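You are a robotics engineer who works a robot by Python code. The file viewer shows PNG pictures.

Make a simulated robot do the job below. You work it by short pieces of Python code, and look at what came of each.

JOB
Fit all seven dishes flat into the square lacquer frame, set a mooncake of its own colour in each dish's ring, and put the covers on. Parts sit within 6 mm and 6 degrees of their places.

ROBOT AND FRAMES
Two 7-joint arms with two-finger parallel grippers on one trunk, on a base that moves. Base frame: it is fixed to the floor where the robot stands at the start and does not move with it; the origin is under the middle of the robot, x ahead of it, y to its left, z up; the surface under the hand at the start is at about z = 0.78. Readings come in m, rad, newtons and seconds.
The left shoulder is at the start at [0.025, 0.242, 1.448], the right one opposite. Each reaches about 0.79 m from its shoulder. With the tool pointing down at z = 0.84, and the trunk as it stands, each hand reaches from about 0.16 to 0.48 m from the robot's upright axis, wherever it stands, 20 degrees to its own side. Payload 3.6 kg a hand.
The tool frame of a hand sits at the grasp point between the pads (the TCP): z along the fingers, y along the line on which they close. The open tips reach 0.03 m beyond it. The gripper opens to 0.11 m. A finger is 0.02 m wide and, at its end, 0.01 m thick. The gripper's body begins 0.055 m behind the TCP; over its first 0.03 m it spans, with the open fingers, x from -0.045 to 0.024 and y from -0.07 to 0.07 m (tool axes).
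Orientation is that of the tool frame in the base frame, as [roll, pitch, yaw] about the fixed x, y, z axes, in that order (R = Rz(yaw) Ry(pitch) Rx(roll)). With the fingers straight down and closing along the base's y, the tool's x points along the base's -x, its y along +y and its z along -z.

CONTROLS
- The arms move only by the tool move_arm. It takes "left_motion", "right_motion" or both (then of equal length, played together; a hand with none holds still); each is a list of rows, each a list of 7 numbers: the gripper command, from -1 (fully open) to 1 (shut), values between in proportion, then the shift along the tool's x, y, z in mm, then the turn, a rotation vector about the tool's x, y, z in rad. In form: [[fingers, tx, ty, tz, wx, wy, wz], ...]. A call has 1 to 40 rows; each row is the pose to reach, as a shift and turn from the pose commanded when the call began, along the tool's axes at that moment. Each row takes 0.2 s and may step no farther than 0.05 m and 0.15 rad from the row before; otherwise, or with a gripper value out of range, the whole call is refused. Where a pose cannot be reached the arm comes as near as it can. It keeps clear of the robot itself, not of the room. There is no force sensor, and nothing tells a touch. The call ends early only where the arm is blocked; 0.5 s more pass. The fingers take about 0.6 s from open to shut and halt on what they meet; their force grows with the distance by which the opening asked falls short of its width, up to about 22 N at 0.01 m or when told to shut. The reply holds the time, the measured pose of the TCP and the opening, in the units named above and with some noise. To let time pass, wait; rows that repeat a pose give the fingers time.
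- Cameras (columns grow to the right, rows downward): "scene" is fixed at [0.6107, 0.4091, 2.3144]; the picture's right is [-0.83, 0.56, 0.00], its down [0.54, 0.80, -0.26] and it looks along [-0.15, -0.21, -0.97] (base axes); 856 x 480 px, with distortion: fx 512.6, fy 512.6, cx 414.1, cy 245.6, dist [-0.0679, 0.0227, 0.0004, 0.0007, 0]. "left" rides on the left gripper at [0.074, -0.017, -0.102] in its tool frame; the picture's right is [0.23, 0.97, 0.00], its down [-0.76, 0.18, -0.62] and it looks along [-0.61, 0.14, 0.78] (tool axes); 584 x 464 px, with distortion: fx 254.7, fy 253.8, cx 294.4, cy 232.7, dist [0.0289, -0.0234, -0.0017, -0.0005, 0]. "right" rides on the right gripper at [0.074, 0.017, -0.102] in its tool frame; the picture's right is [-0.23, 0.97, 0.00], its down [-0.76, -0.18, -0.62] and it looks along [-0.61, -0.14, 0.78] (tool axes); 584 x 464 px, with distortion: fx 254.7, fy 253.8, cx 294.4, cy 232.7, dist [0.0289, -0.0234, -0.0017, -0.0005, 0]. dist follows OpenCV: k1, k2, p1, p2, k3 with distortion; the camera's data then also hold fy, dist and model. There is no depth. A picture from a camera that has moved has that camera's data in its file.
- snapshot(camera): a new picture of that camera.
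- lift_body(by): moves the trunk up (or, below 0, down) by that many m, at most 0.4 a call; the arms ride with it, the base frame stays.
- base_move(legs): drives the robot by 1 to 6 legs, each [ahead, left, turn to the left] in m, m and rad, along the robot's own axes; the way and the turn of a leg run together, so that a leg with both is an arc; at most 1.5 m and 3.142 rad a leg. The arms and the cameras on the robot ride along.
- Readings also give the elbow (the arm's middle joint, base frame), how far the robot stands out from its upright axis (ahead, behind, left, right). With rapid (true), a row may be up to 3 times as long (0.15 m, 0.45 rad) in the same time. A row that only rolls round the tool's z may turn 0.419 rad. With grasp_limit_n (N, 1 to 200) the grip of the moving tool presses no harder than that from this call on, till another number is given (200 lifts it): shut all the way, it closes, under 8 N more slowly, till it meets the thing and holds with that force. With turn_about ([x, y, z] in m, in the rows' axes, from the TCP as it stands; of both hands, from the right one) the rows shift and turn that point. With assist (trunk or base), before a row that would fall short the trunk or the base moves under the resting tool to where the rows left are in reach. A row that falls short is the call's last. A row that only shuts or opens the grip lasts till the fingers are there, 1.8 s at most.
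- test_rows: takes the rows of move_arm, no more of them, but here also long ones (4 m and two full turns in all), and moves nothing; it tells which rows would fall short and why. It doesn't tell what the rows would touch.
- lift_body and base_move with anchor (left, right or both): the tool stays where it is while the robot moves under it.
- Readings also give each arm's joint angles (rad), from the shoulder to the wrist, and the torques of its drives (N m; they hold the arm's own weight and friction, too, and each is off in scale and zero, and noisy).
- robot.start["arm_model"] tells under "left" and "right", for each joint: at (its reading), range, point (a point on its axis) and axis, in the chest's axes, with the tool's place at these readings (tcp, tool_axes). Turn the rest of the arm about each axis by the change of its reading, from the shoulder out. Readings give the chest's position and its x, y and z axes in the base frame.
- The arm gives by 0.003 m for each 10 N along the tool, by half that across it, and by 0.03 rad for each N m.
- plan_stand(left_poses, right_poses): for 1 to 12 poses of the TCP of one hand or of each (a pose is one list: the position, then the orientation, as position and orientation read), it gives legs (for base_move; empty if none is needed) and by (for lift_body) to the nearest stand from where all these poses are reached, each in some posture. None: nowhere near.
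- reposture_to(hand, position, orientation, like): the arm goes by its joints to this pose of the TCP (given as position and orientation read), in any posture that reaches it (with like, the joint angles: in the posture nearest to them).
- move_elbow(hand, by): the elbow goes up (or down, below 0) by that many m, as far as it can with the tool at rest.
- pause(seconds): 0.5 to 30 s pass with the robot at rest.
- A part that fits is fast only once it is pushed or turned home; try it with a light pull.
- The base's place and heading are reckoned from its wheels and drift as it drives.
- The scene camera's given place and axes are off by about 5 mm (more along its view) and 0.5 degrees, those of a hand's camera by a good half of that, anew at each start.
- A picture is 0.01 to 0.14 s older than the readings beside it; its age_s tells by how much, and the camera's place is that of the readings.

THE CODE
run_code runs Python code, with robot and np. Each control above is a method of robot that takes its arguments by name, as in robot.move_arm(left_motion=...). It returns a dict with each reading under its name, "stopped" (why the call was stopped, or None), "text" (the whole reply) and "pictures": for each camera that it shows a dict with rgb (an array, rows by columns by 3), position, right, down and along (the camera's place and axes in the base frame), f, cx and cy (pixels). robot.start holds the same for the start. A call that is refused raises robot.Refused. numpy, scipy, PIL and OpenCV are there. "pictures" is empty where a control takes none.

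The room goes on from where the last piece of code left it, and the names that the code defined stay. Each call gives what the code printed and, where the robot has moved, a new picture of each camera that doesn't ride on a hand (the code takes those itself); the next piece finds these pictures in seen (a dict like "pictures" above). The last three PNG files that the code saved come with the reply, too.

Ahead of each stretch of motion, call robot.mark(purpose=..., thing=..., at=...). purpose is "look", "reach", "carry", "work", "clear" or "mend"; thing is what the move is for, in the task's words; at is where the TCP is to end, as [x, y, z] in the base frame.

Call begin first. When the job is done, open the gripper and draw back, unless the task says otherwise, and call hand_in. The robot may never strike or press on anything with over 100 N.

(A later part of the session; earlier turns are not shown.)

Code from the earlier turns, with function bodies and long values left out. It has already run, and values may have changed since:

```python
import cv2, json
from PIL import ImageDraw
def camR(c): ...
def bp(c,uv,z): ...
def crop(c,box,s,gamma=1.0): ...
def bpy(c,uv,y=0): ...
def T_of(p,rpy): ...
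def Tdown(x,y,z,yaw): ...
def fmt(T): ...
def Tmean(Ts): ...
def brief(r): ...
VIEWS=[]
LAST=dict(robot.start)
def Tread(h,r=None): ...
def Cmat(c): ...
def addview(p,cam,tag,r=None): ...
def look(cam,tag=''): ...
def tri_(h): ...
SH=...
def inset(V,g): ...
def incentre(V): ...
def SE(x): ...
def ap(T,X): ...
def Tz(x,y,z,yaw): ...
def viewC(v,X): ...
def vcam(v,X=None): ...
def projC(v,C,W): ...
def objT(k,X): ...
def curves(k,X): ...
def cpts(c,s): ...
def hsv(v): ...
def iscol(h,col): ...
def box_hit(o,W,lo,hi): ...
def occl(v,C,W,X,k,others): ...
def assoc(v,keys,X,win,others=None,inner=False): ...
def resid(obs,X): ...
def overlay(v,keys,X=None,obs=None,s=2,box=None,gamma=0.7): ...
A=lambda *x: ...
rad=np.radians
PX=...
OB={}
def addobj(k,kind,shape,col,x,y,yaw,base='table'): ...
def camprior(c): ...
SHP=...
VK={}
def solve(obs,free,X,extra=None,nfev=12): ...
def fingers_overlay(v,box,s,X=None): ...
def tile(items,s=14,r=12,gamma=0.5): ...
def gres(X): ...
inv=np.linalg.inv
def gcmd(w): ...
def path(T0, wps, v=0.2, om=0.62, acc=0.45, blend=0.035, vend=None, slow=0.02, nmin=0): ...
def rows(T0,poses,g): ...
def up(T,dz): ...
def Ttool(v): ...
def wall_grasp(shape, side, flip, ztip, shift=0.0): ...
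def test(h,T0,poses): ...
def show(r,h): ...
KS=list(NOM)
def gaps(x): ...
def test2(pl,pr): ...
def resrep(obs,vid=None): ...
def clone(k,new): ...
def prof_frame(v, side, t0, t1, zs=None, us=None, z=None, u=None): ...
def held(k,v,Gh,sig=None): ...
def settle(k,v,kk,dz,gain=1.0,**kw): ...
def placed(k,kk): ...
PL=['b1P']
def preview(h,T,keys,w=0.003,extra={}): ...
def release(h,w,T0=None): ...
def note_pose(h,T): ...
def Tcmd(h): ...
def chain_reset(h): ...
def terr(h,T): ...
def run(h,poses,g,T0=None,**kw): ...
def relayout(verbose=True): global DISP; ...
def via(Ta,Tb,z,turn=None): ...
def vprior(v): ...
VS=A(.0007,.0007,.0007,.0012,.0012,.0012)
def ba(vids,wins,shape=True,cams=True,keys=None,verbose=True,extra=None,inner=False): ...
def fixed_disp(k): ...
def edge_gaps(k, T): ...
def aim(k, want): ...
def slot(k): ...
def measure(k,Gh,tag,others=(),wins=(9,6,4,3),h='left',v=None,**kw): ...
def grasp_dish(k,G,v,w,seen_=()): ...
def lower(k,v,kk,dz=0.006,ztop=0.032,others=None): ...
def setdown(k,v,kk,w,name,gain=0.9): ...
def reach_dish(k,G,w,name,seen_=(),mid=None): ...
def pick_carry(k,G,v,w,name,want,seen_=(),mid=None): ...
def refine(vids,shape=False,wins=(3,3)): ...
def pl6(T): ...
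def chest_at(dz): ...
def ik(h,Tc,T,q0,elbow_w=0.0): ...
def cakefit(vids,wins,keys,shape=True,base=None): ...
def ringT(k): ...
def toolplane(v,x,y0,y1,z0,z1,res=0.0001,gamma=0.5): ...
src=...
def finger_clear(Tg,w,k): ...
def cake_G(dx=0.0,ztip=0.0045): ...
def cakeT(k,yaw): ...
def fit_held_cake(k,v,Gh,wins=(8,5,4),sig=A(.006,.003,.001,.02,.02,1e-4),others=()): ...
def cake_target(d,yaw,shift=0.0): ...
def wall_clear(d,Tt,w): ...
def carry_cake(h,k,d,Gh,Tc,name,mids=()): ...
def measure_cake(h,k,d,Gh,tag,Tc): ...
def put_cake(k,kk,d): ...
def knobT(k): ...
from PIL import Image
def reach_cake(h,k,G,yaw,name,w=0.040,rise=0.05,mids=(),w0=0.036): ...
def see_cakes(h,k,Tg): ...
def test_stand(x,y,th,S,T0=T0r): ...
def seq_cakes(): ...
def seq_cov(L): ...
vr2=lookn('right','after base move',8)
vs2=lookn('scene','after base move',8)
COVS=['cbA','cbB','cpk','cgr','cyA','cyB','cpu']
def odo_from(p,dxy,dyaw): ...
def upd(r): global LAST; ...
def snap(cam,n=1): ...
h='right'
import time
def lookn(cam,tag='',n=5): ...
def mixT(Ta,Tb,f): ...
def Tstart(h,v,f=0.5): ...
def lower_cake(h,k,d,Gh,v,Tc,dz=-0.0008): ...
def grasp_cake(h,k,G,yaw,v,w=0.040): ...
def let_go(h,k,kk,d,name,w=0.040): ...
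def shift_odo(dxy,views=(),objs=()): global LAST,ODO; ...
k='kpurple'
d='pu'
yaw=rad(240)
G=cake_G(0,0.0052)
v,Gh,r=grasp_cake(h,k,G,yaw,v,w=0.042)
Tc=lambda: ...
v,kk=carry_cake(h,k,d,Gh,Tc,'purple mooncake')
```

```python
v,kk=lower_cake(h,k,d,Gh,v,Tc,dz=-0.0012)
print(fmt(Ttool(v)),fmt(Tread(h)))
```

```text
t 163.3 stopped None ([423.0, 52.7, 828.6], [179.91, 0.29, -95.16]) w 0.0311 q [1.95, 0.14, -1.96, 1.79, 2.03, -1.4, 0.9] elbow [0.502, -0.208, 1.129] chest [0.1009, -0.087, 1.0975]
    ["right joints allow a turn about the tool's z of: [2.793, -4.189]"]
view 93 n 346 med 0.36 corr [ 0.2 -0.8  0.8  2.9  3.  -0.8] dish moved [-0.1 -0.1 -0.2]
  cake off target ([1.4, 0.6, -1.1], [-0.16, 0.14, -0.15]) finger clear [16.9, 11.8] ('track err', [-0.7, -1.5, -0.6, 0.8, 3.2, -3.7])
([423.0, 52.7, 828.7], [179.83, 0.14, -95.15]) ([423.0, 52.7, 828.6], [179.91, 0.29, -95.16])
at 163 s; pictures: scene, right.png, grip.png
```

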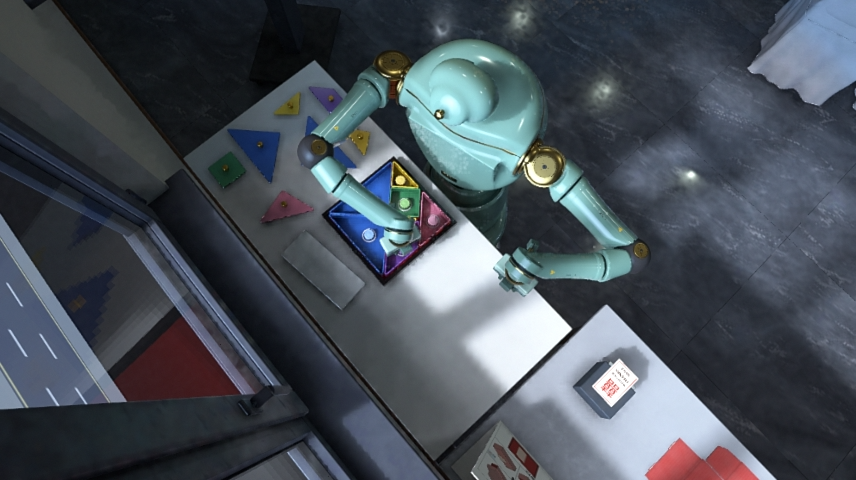

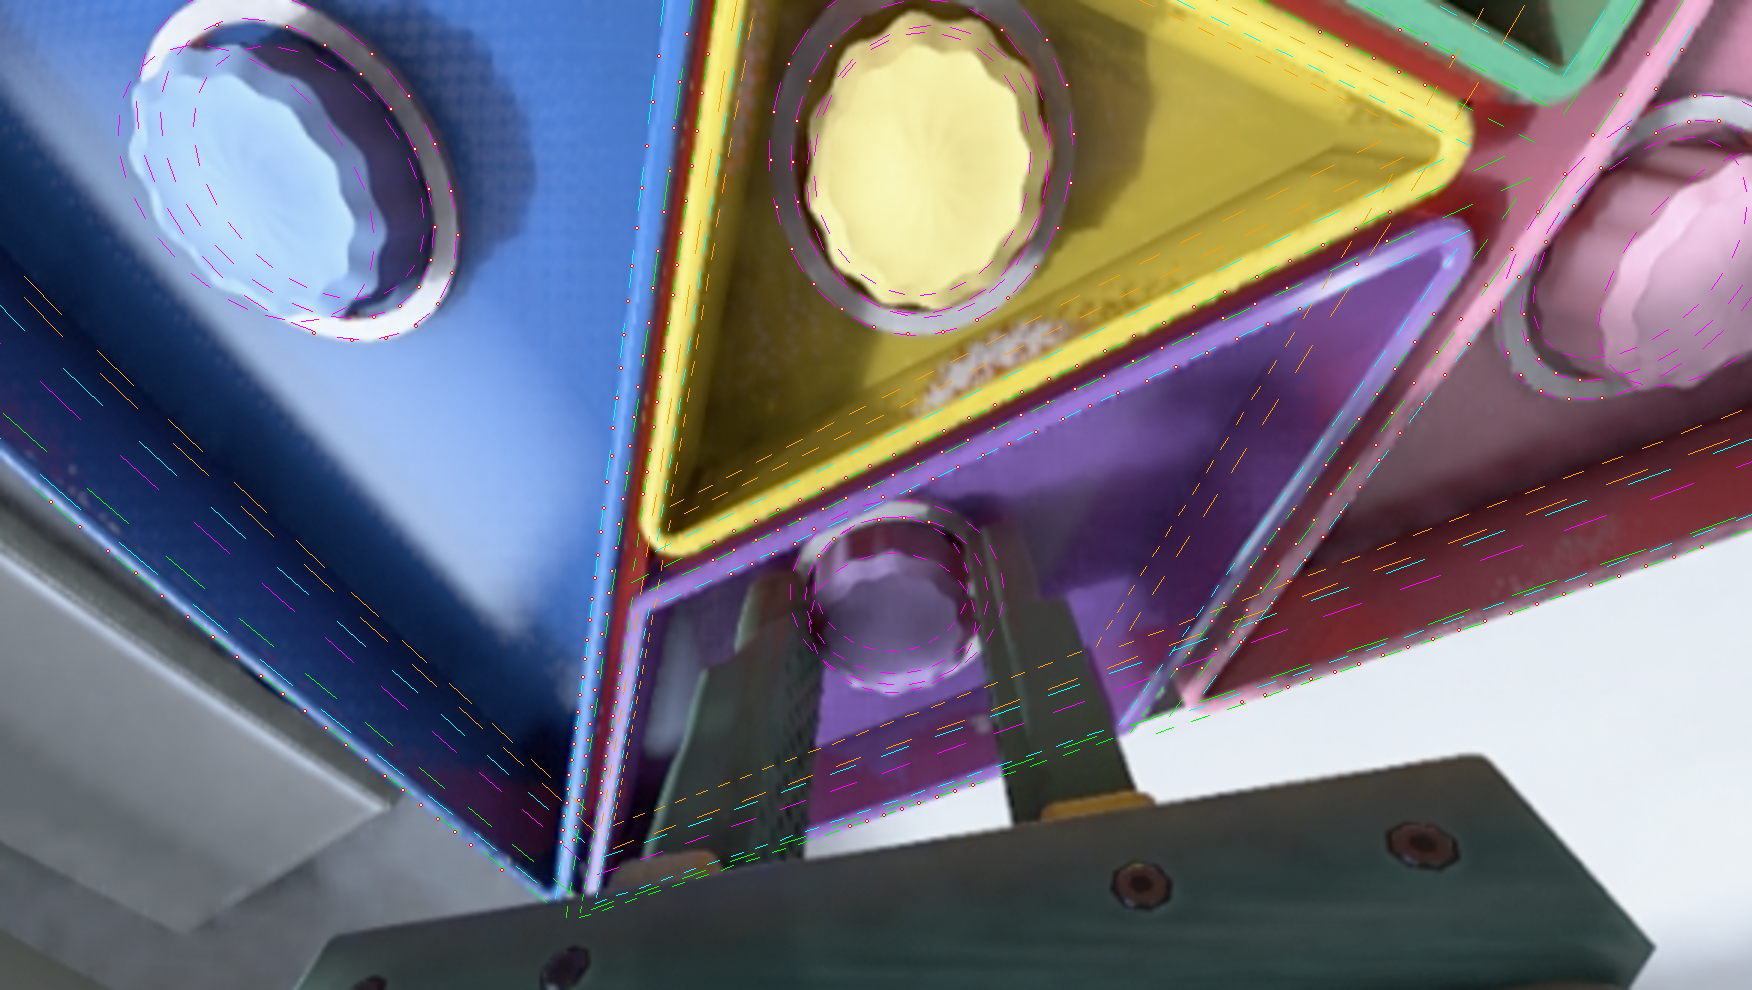

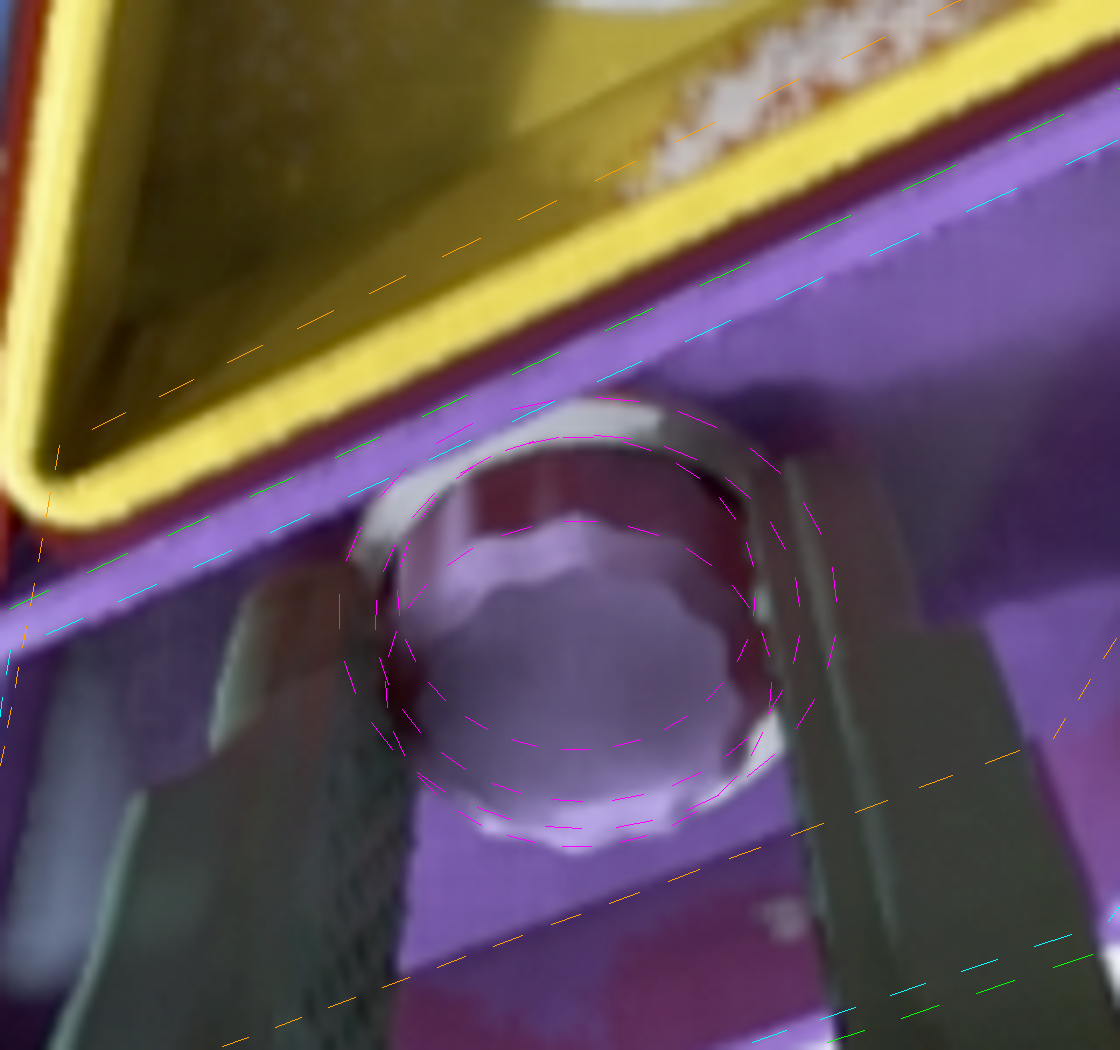

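```python
v=let_go(h,k,kk,d,'purple mooncake',w=0.040)
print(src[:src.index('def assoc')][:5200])
```

```text
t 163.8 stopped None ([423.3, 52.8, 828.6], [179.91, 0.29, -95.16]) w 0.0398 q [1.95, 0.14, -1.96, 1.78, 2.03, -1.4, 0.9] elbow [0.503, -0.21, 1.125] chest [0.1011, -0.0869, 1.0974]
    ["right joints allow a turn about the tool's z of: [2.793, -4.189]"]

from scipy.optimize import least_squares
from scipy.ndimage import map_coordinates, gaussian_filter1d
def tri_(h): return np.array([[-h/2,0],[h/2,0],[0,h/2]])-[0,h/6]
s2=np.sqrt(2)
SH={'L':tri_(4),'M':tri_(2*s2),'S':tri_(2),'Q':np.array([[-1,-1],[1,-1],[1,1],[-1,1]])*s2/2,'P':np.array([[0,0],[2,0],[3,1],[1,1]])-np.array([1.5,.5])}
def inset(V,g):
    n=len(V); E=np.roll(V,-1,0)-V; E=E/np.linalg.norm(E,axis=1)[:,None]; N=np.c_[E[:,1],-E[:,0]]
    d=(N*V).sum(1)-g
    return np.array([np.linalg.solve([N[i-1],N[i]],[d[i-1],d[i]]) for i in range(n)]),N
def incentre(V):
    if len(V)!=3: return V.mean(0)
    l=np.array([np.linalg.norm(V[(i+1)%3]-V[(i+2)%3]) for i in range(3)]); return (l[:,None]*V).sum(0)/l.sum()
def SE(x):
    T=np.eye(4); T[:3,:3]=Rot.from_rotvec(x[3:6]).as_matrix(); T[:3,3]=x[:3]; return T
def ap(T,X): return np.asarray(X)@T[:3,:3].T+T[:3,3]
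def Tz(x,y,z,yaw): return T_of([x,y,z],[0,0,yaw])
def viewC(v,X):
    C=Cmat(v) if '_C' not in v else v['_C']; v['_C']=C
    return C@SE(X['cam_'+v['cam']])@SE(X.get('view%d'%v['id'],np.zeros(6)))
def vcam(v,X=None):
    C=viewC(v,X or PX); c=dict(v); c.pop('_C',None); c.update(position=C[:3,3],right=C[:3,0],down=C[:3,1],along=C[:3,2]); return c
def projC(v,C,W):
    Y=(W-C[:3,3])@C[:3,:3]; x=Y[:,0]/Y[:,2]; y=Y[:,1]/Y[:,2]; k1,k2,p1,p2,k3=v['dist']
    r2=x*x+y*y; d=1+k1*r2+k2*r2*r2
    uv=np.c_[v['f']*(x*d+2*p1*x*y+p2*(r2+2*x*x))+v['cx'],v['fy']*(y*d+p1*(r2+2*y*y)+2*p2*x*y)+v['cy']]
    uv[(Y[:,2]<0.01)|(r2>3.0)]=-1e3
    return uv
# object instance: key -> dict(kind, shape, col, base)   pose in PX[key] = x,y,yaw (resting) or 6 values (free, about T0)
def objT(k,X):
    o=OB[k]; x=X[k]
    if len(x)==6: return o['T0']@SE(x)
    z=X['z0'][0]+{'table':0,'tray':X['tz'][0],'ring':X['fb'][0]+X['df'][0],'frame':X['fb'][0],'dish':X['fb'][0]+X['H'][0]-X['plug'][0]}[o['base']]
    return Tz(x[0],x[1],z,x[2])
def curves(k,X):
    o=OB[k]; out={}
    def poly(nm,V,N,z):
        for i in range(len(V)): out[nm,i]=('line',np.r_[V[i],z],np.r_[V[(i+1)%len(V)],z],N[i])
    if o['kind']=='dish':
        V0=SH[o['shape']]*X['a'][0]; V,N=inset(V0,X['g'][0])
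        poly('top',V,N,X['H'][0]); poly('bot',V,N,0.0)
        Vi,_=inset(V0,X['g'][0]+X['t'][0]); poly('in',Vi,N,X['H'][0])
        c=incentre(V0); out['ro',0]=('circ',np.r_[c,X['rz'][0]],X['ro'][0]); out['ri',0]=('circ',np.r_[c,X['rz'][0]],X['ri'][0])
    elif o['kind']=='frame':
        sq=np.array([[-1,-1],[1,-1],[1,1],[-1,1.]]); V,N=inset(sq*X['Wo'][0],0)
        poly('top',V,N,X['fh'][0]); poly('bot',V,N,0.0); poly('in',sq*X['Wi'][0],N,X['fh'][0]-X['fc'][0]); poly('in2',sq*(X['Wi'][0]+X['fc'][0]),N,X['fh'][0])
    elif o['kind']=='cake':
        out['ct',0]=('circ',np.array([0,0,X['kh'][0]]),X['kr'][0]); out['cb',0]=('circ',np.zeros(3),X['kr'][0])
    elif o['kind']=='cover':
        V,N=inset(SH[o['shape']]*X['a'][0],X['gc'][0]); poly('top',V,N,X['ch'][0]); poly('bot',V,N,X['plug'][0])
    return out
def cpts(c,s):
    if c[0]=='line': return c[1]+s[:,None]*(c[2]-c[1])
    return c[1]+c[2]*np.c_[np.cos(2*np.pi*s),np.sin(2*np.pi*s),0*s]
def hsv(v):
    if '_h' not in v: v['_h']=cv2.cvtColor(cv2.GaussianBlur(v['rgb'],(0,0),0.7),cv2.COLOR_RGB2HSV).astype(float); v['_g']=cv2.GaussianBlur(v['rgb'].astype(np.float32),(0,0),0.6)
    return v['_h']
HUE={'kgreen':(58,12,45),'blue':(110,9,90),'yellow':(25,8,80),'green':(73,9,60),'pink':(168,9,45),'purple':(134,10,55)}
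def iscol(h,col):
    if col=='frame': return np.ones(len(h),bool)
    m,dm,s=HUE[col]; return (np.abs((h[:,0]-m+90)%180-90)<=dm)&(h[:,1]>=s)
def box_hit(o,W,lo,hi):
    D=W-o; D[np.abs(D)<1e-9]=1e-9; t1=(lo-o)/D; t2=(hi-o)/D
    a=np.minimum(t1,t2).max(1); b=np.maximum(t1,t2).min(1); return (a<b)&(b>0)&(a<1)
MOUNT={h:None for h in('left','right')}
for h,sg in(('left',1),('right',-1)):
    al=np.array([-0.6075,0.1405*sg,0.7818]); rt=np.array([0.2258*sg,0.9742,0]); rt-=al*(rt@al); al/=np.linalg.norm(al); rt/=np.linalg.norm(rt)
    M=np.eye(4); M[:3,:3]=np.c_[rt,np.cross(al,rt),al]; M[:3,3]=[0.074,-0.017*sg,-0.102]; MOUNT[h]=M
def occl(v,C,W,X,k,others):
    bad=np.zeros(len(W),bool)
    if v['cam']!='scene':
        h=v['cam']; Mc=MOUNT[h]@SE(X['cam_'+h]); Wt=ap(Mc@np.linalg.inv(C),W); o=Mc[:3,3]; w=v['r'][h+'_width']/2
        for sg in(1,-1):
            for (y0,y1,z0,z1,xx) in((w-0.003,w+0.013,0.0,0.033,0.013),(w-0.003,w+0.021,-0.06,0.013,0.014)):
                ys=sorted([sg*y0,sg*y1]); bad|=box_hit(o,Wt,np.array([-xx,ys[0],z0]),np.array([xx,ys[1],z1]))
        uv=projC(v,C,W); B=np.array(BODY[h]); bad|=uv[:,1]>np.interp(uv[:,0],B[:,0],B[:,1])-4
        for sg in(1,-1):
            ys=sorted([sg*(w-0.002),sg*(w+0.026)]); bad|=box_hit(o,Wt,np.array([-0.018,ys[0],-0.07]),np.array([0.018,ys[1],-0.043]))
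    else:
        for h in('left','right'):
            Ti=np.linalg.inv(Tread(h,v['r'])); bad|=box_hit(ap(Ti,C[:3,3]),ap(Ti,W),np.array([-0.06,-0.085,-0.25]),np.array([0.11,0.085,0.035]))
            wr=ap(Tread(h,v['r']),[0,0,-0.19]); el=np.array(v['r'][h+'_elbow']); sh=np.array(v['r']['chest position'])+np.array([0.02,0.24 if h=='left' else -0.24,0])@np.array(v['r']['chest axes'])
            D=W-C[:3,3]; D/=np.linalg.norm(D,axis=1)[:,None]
at 164 s; pictures: scene, rel.png
```

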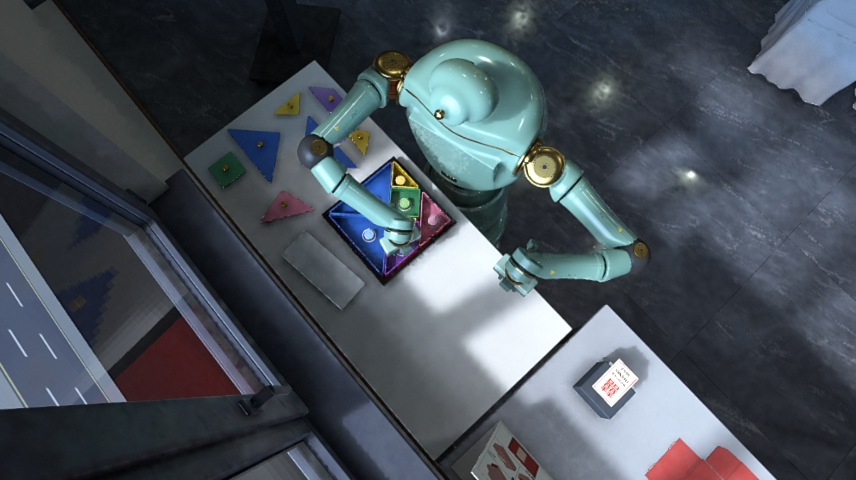

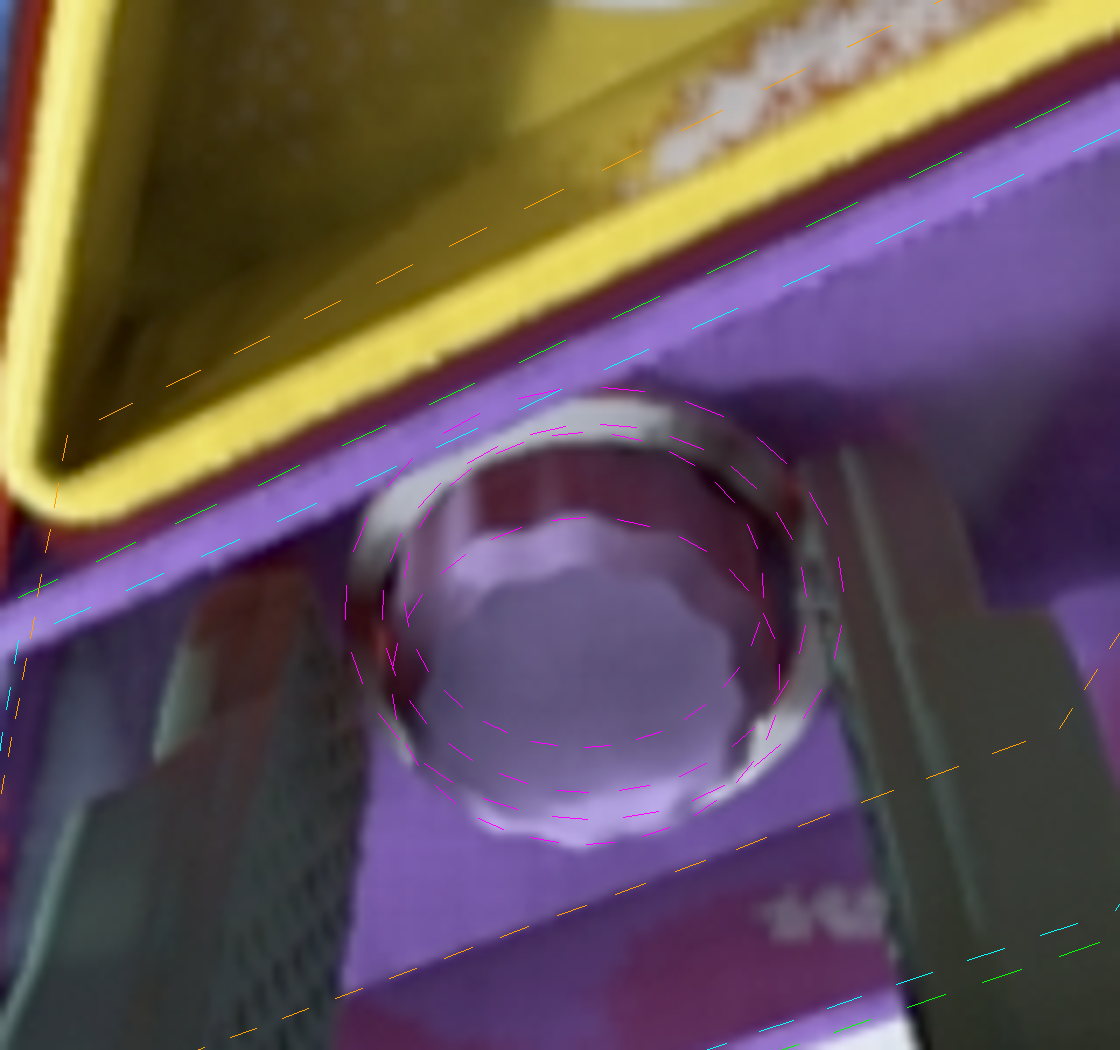

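```python
KN=dict(r=0.009,top=0.030)
def kxy(k,X=None): 
    X=X or PX; return incentre(SH[OB[k]['shape']]*X['a'][0])
def ov_knob(v,k,box,s=8,gamma=0.6,keys=None,draw=True):
    im=overlay(v,keys or [k],s=s,box=box,gamma=gamma) if draw else crop(v,box,s,gamma)
    if not draw: return im
    dr=ImageDraw.Draw(im); C=viewC(v,PX); T=objT(k,PX); c=kxy(k); t=np.linspace(0,2*np.pi,25)
    for z in (PX['ch'][0],KN['top']):
        uv=(projC(v,C,ap(T,np.c_[c[0]+KN['r']*np.cos(t),c[1]+KN['r']*np.sin(t),0*t+z]))+0.5-box[:2])*s
        for p in uv: dr.ellipse([p[0]-1.5,p[1]-1.5,p[0]+1.5,p[1]+1.5],fill=(0,255,255))
    return im
def tile(ims,cols):
    w=max(i.width for i in ims); hh=max(i.height for i in ims); im=Image.new('RGB',(w*cols,hh*((len(ims)+cols-1)//cols)))
    for i,q in enumerate(ims): im.paste(q,((i%cols)*w,(i//cols)*hh))
    return im
def knob_tile(vid,k,half=30,s=8,draw=True):
    w=VIEWS[vid]; c=kxy(k); uv=projC(w,viewC(w,PX),ap(objT(k,PX),[[c[0],c[1],0.02]]))[0].round().astype(int)
    return ov_knob(w,k,(uv[0]-half,uv[1]-half,uv[0]+half,uv[1]+half),s,draw=draw)
L=[(70,'cpk'),(75,'cpk'),(82,'cpk'),(72,'cbA'),(66,'cbA'),(66,'cbB'),(66,'cyB'),(66,'cpk'),(65,'cyA'),(65,'cpu'),(65,'cbA'),(65,'cyB')]
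tile([knob_tile(i,k_,28,7) for i,k_ in L],4).save('knobs.png')
tile([crop(VIEWS[75],(60,60,160,250),5,0.5),crop(VIEWS[70],(0,250,130,340),5,0.5),crop(VIEWS[73],(0,160,110,330),5,0.5)],3).save('edges.png')
```

```text
at 164 s; pictures: knobs.png, edges.png
```

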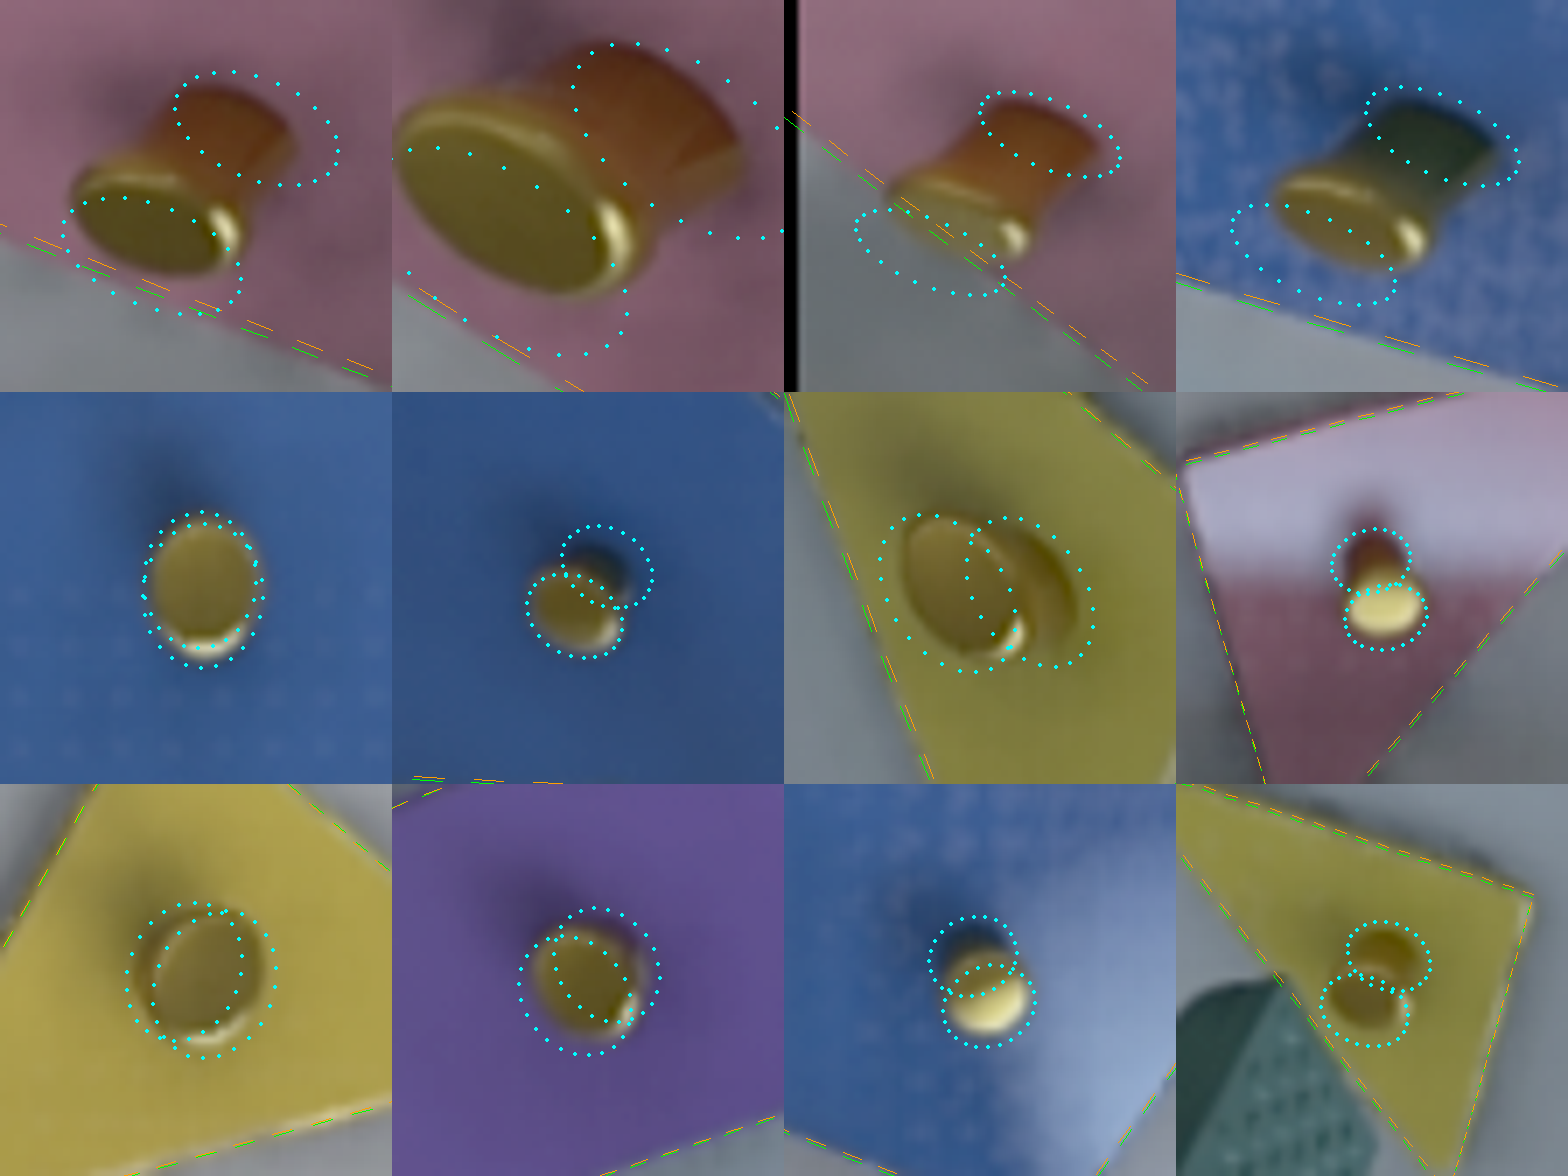

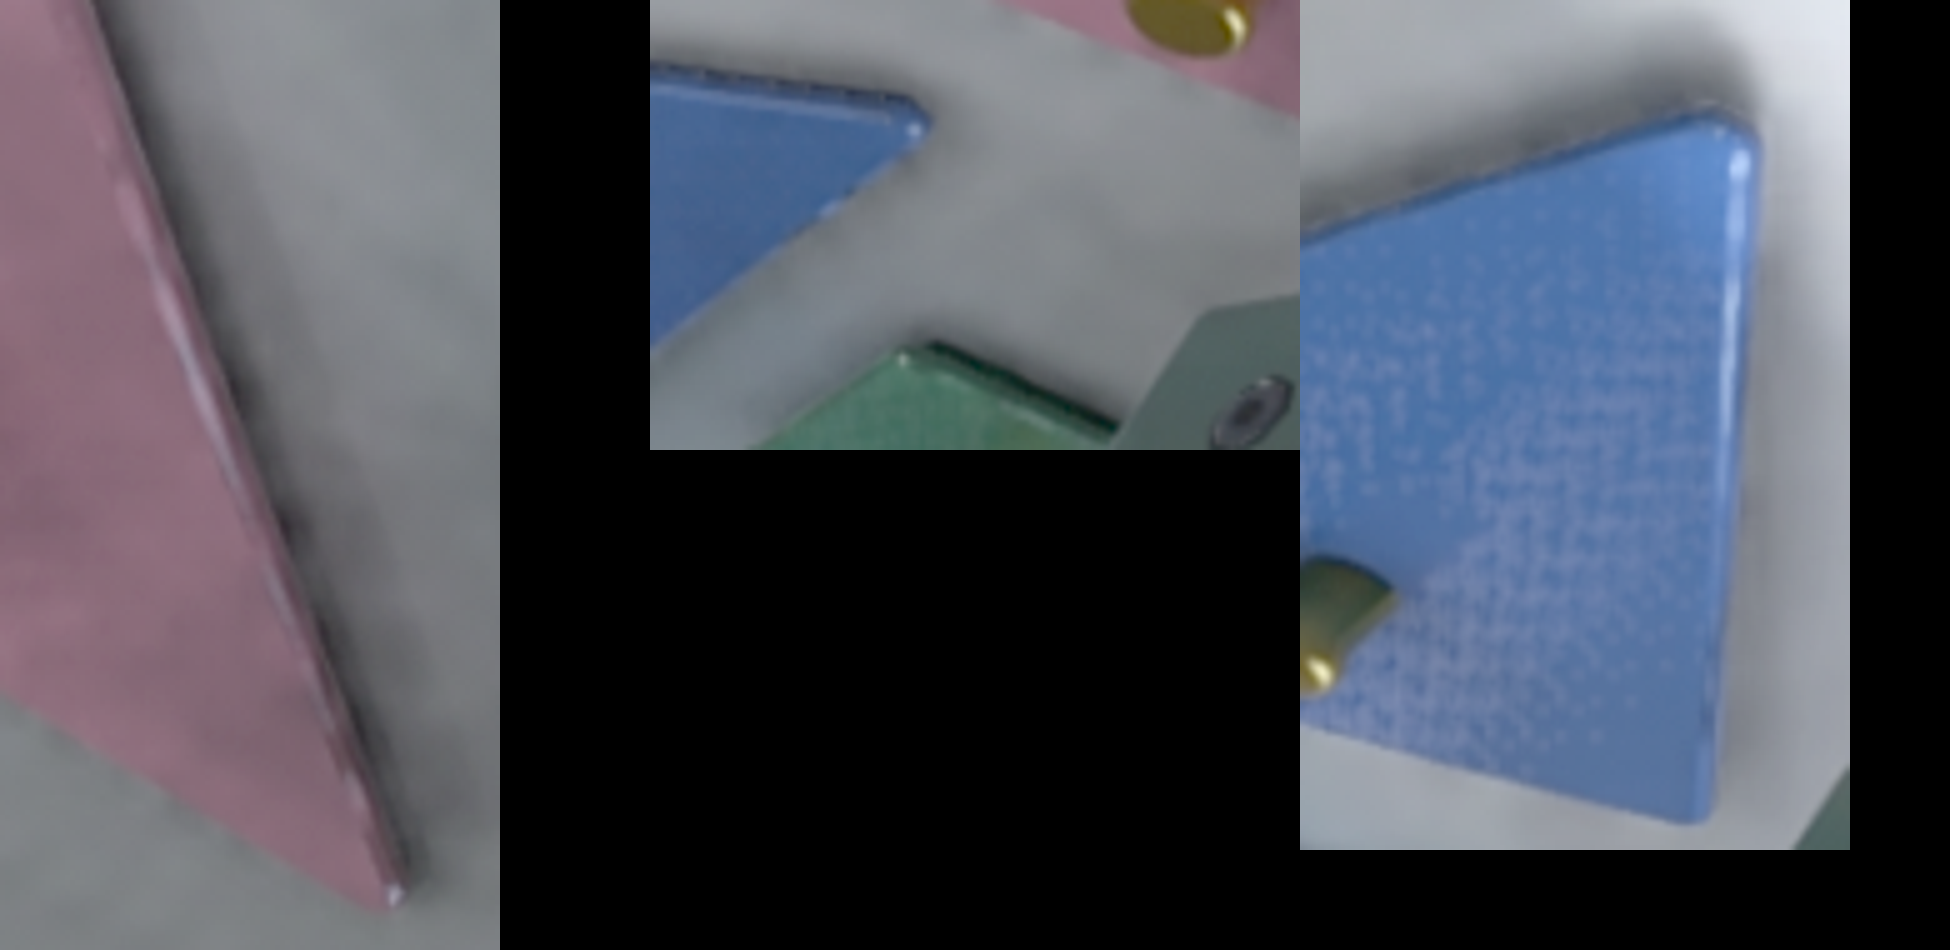

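```python
KN=dict(r=0.008,top=0.026)
def objplane(v,k,z,x0,x1,y0,y1,res=0.0002,gamma=0.5,insets=(0,0.004,0.008)):
    xs=np.arange(x0,x1,res); ys=np.arange(y1,y0,-res); X,Y=np.meshgrid(xs,ys)
    uv=projC(v,viewC(v,PX),ap(objT(k,PX),np.c_[X.ravel(),Y.ravel(),np.full(X.size,z)])).reshape(X.shape+(2,)).astype(np.float32)
    im=Image.fromarray((255*(cv2.remap(np.ascontiguousarray(v['rgb']),uv[...,0],uv[...,1],cv2.INTER_CUBIC)/255.)**gamma).astype(np.uint8)); dr=ImageDraw.Draw(im,'RGBA')
    for g_,col in zip(insets,[(255,255,0,140),(0,255,255,140),(255,0,255,140)]):
        V,N=inset(SH[OB[k]['shape']]*PX['a'][0],g_); P=np.c_[(V[:,0]-x0)/res,(y1-V[:,1])/res]
        dr.line([tuple(p) for p in np.r_[P,P[:1]]],fill=col)
    return im
# lowest-angle views of cover edges
res_=[]
for w in VIEWS:
    if w['cam']=='scene': continue
    C=viewC(w,PX)
    for k_ in COVS:
        T=objT(k_,PX); V,N=inset(SH[OB[k_]['shape']]*PX['a'][0],0); cl=ap(inv(T),C[:3,3])
        for i in range(len(V)):
            s_=np.linspace(0.05,0.95,10)[:,None]; P=np.c_[V[i]*(1-s_)+V[(i+1)%len(V)]*s_,np.zeros(10)]; W=ap(T,P); uv=projC(w,C,W)
            ok=(uv[:,0]>3)&(uv[:,0]<580)&(uv[:,1]>3)&(uv[:,1]<460)&~occl(w,C,W,PX,k_,[])
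            dd=(cl[:2]-V[i])@N[i]
            if ok.sum()>=2 and dd>0: res_.append((round(dd/cl[2],2),w['id'],k_,i,int(ok.sum()),round(np.linalg.norm(W[ok]-C[:3,3],axis=1).mean(),2)))
res_.sort(reverse=True); print(res_[:25])
```

```text
[(np.float64(2.63), 73, 'cbB', 1, 4, np.float64(0.44)), (np.float64(2.62), 74, 'cbB', 1, 5, np.float64(0.44)), (np.float64(2.6), 71, 'cgr', 3, 5, np.float64(0.41)), (np.float64(2.38), 76, 'cgr', 3, 2, np.float64(0.39)), (np.float64(2.16), 70, 'cgr', 3, 5, np.float64(0.42)), (np.float64(2.16), 69, 'cgr', 3, 5, np.float64(0.42)), (np.float64(2.14), 72, 'cbB', 1, 6, np.float64(0.46)), (np.float64(2.1), 73, 'cgr', 0, 2, np.float64(0.57)), (np.float64(2.05), 75, 'cgr', 3, 4, np.float64(0.4)), (np.float64(1.54), 71, 'cbB', 1, 2, np.float64(0.33)), (np.float64(1.51), 32, 'cyA', 1, 2, np.float64(0.33)), (np.float64(1.51), 31, 'cyA', 1, 2, np.float64(0.33)), (np.float64(1.47), 25, 'cpu', 3, 2, np.float64(0.43)), (np.float64(1.46), 30, 'cyA', 1, 3, np.float64(0.34)), (np.float64(1.46), 26, 'cpu', 3, 3, np.float64(0.42)), (np.float64(1.43), 24, 'cpu', 3, 3, np.float64(0.43)), (np.float64(1.34), 25, 'cyA', 1, 4, np.float64(0.3)), (np.float64(1.33), 26, 'cyA', 1, 4, np.float64(0.3)), (np.float64(1.32), 24, 'cyA', 1, 4, np.float64(0.3)), (np.float64(1.27), 70, 'cbB', 1, 3, np.float64(0.35)), (np.float64(1.27), 69, 'cbB', 1, 3, np.float64(0.35)), (np.float64(1.25), 59, 'cpk', 0, 4, np.float64(0.31)), (np.float64(1.25), 29, 'cyA', 1, 5, np.float64(0.36)), (np.float64(1.23), 23, 'cpu', 3, 9, np.float64(0.42)), (np.float64(1.23), 4, 'cbB', 1, 3, np.float64(0.51))]
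at 164 s; pictures: none, as the robot has not moved
```

```python
ims=[]
for vid in (71,76,70,75):
    ims.append(objplane(VIEWS[vid],'cgr',0.0,-0.075,0.0,-0.06,0.06,res=0.0002))
for vid in (71,76,70,75):
    ims.append(objplane(VIEWS[vid],'cgr',0.006,-0.075,0.0,-0.06,0.06,res=0.0002))
tile(ims,4).save('edges.png')
tile([crop(VIEWS[71],(0,300,100,400),8,0.5),crop(VIEWS[73],(0,280,100,420),6,0.5),crop(VIEWS[75],(0,250,100,350),8,0.5)],3).save('knobs.png')
```

```text
at 164 s; pictures: edges.png
```

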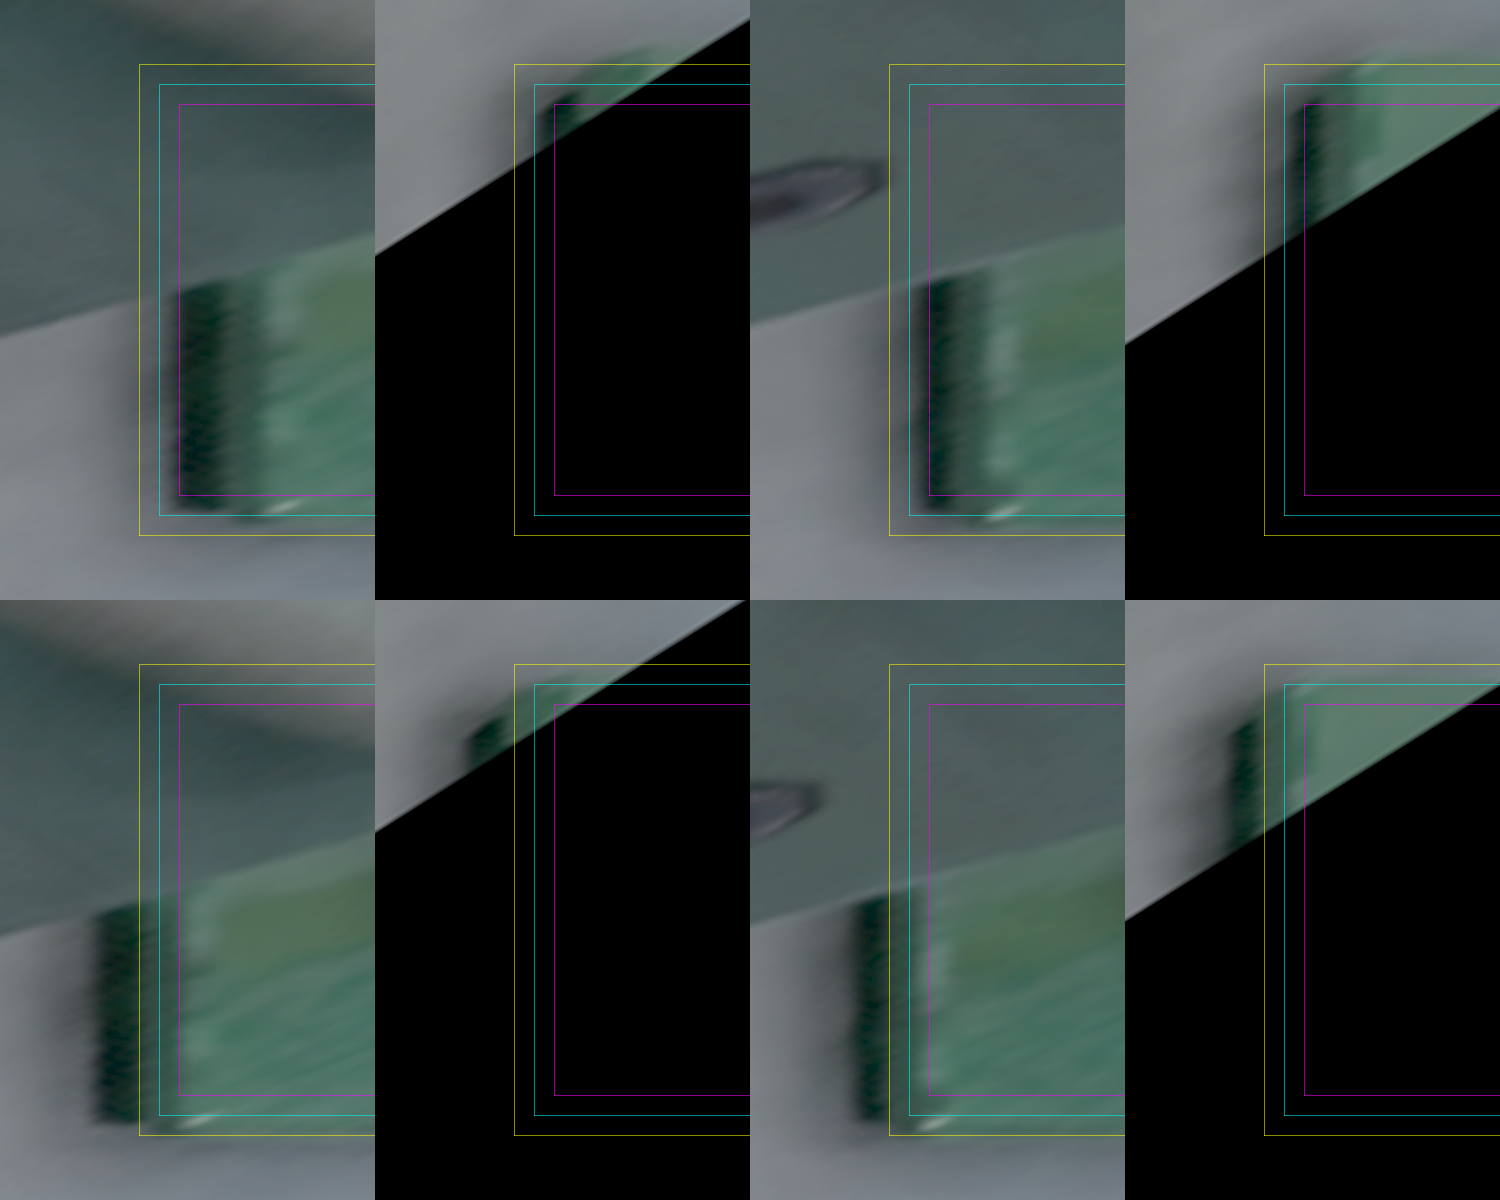

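```python
Fi=inv(objT('F',PX))
c=vcam(vs2)
print('baseboard scene',ap(Fi,bp(c,[[60,0],[110,65],[160,128]],0.0)).round(3),ap(Fi,bp(c,[[56,0],[106,65],[156,128]],0.08)).round(3))
c=vcam(vr2); print('baseboard right',ap(Fi,bp(c,[[10,149],[80,149.5]],0.0)).round(3),ap(Fi,bp(c,[[10,159],[80,160]],0.08)).round(3))
print('table far edge',ap(Fi,bp(c,[[220,273],[300,274]],0.78)).round(3))
print('cgr',ap(Fi,knobT('cgr')[:3,3]).round(3))
def chestT(r_): 
    T=np.eye(4); T[:3,:3]=np.array(r_['chest axes']).T; T[:3,3]=r_['chest position']; return T
for i in (0,3,45,47): print(i,fmt(chestT(VIEWS[i]['r'])))
print(fmt(chestT(LAST)),LAST['trunk travel left (down, up)'])
crop(vs2,(100,40,330,260),5,0.55).save('scene.png')
```

```text
baseboard scene [[ 2.436  0.394 -0.78 ]
 [ 1.868  0.405 -0.78 ]
 [ 1.365  0.41  -0.78 ]] [[ 2.353  0.406 -0.7  ]
 [ 1.803  0.416 -0.7  ]
 [ 1.316  0.42  -0.7  ]]
baseboard right [[ 1.616  0.417 -0.78 ]
 [ 1.292  0.419 -0.78 ]] [[ 1.555  0.431 -0.7  ]
 [ 1.248  0.434 -0.7  ]]
table far edge [[0.483 0.368 0.   ]
 [0.323 0.369 0.   ]]
cgr [0.481 0.281 0.   ]
0 ([5.2, 0.5, 1447.8], [0.01, 0.74, 0.0])
3 ([30.3, 0.5, 1269.5], [0.01, 4.86, 0.0])
45 ([85.2, -0.7, 1097.8], [0.01, 13.78, 0.0])
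47 ([85.3, -0.6, 1098.3], [0.0, 13.76, 0.01])
([101.1, -86.9, 1097.4], [-0.01, 13.81, 21.42]) [-0.212, 0.551]
at 164 s; pictures: scene.png
```

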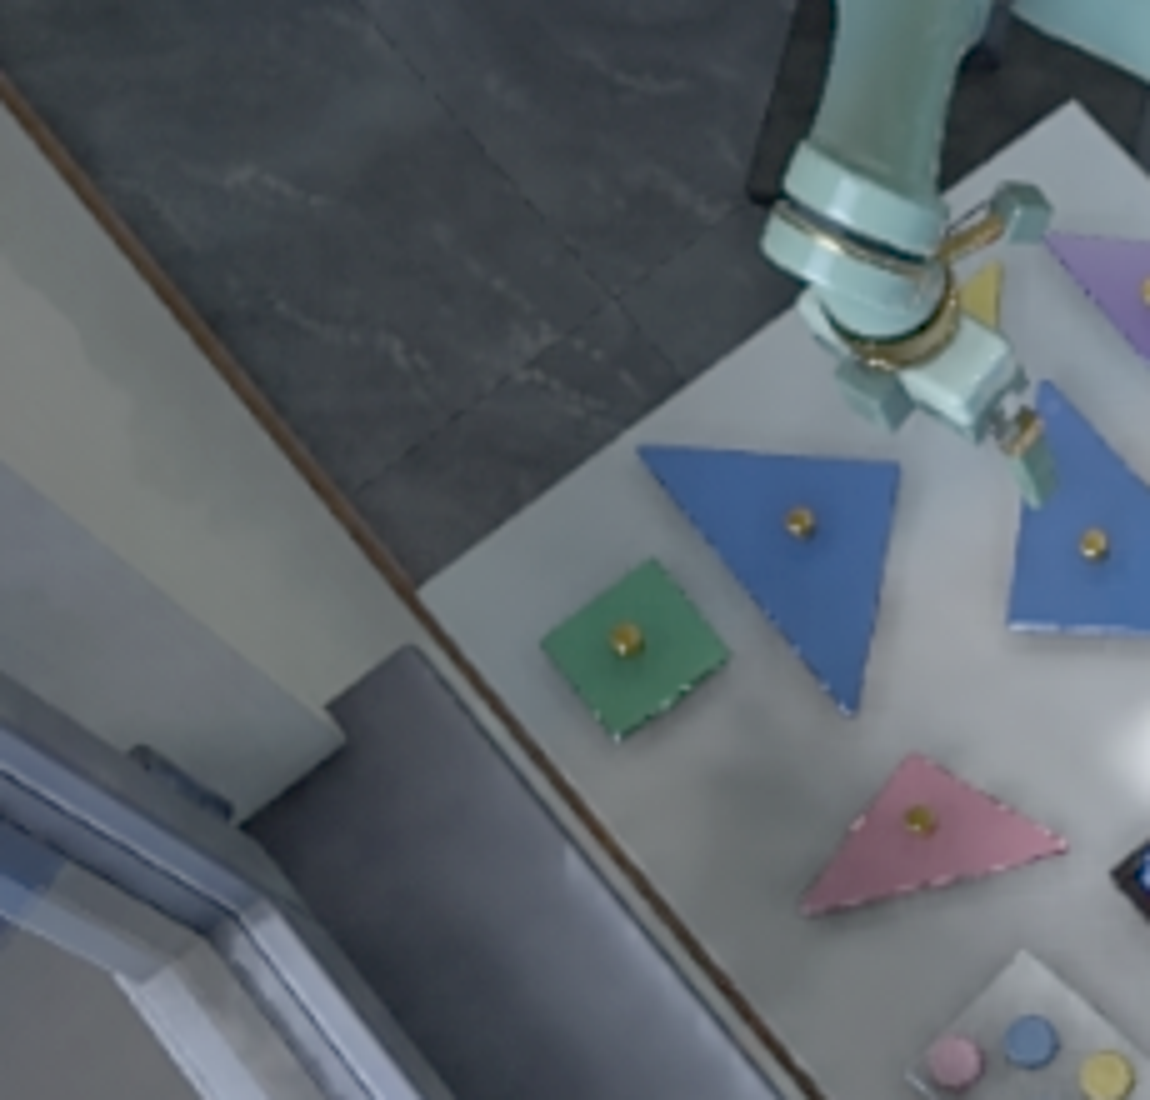

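```python
import copy
PXsave={k_:v_.copy() for k_,v_ in PX.items()}
RV=[72,73,77,82,83,87,88,92,93]; LV=[55,56,60,61]
for i in RV: VIEWS[i]['VS']=VS*1.8
t0=time.time()
fixk=['F']+PL
def ba2(vids,keys,wins=(3,3),free_extra={},extra=None,prior=A(.003,.003,.02)):
    for win in wins:
        obs=[]
        for i in vids:
            w=VIEWS[i]; obs+=assoc(w,[k_ for k_ in VK[i] if OB[k_]['kind']!='cake'],PX,2 if w['cam']=='scene' else win,others=VK[i],inner=w.get('inner',False))
        free={k_:(None,prior) for k_ in keys if any(o['k']==k_ for o in obs)}
        for i in vids:
            if VIEWS[i]['cam']!='scene': free['view%d'%i]=(vprior(VIEWS[i]),VIEWS[i].get('VS',VS))
        free.update(free_extra)
        sd=solve(obs,free,PX,extra=extra,nfev=5)
    rr=resid(obs,PX)
    for i in vids:
        r_=np.concatenate([x for x,o in zip(rr,obs) if o['v']['id']==i] or [np.zeros(1)]); print('view',i,len(r_),'med %.2f'%np.median(np.abs(r_)),(PX.get('view%d'%i,np.zeros(6))*1000).round(1))
    return obs,sd
obs,sd=ba2(LV+RV,fixk,free_extra={'cam_right':camprior('right'),'grip':SHP['grip']},extra=gres)
for k_ in fixk: print(k_,((PX[k_]-PXsave[k_])*[1000,1000,57.3]).round(2),(sd[k_]*[1000,1000,57.3]).round(2))
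print('cam_right',(PX['cam_right']*1000).round(1),(PXsave['cam_right']*1000).round(1),(sd['cam_right']*1000).round(1)); print(PX['grip'],PXsave['grip'],time.time()-t0)
for k_ in KS: print(' ',k_,fixed_disp(k_).round(1),{j:g_.round(1).tolist() for j,g_ in edge_gaps(k_,objT(k_+'P',PX)).items()})
```

```text
view 55 373 med 0.18 [-0.5 -0.3 -0.7 -1.3  0.3 -1.1]
view 56 291 med 0.23 [-0.3 -0.6 -0.2 -1.3 -0.2 -1. ]
view 60 605 med 0.23 [-0.6 -0.2 -1.6 -2.5 -2.1 -0.6]
view 61 462 med 0.31 [ 0.5 -0.5  0.1 -2.  -3.2  0.2]
view 72 473 med 0.26 [ 1.  -0.4  0.6 -0.5  0.7 -0.3]
view 73 284 med 0.24 [ 1.  -0.   2.3 -0.5  1.4 -2.4]
view 77 285 med 0.26 [1.6 0.1 0.7 0.3 0.3 2.3]
view 82 459 med 0.21 [ 1.7 -0.1  2.1  0.3  0.2 -0.7]
view 83 365 med 0.25 [ 1.9 -0.3  2.   2.3  0.7  0.2]
view 87 441 med 0.18 [-1.7 -0.8  0.7 -0.4 -0.6 -1.7]
view 88 338 med 0.26 [-0.1 -1.4  0.  -0.5 -1.2 -0.1]
view 92 400 med 0.22 [-0.  -1.6  1.3 -0.7 -1.1 -0.8]
view 93 345 med 0.24 [ 0.1 -1.3  0.6  1.4  1.  -0.5]
F [ 0.42 -0.31 -0.08] [0.27 0.28 0.04]
b1P [ 0.4  -0.24  0.08] [0.27 0.27 0.04]
b2P [ 0.37 -0.35 -0.19] [0.27 0.28 0.04]
y1P [ 0.32 -0.55  0.13] [0.27 0.27 0.05]
grP [ 0.34 -0.53 -0.12] [0.27 0.27 0.06]
y2P [ 0.19 -0.57 -0.21] [0.27 0.27 0.05]
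pkP [ 0.26 -0.77 -0.17] [0.27 0.27 0.04]
puP [ 0.44 -0.52  0.12] [0.28 0.27 0.04]
cam_right [-1.  -1.7 -1.2  3.7 -3.   3.8] [-0.9 -1.8 -1.2  2.7 -3.9  5.6] [0.1 0.1 0.1 0.8 0.8 0.8]
[ 0.00963061  0.03054272  0.05564128  0.023354   -0.06333056  0.0456984
  0.02505623] [ 0.00962963  0.03046508  0.05562695  0.02336911 -0.06334402  0.04571844
  0.02507007] 10.334676504135132
  b1 [0.7 1.2] {'b2': [1.3, 2.7], 'gr': [1.4, 1.4], 'y1': [2.2, 2.6], 'wall10': [1.9, 3.5]}
  b2 [0.3 2.1] {'y2': [2.6, 2.2], 'pu': [3.4, 3.3], 'b1': [2.7, 1.3], 'wall01': [1.5, 1.1]}
  pk [-1.8 -2.2] {'gr': [5.3, 5.2], 'pu': [4.2, 4.5], 'wall0-1': [1.0, 1.6], 'wall-10': [1.2, 1.8]}
  y1 [ 3.2 -2. ] {'b1': [2.6, 2.2], 'gr': [2.0, 1.6], 'wall0-1': [1.3, 1.5]}
  gr [ 3.2 -1.4] {'y1': [1.6, 2.0], 'y2': [3.2, 3.4], 'pk': [5.2, 5.3], 'b1': [1.4, 1.4]}
  y2 [ 1.4 -0.4] {'pu': [2.7, 3.2], 'b2': [2.2, 2.6], 'gr': [3.4, 3.2]}
  pu [-0.2  0.1] {'pk': [4.5, 4.2], 'b2': [3.3, 3.4], 'y2': [3.2, 2.7], 'wall-10': [3.2, 3.2]}
at 164 s; pictures: none, as the robot has not moved
```

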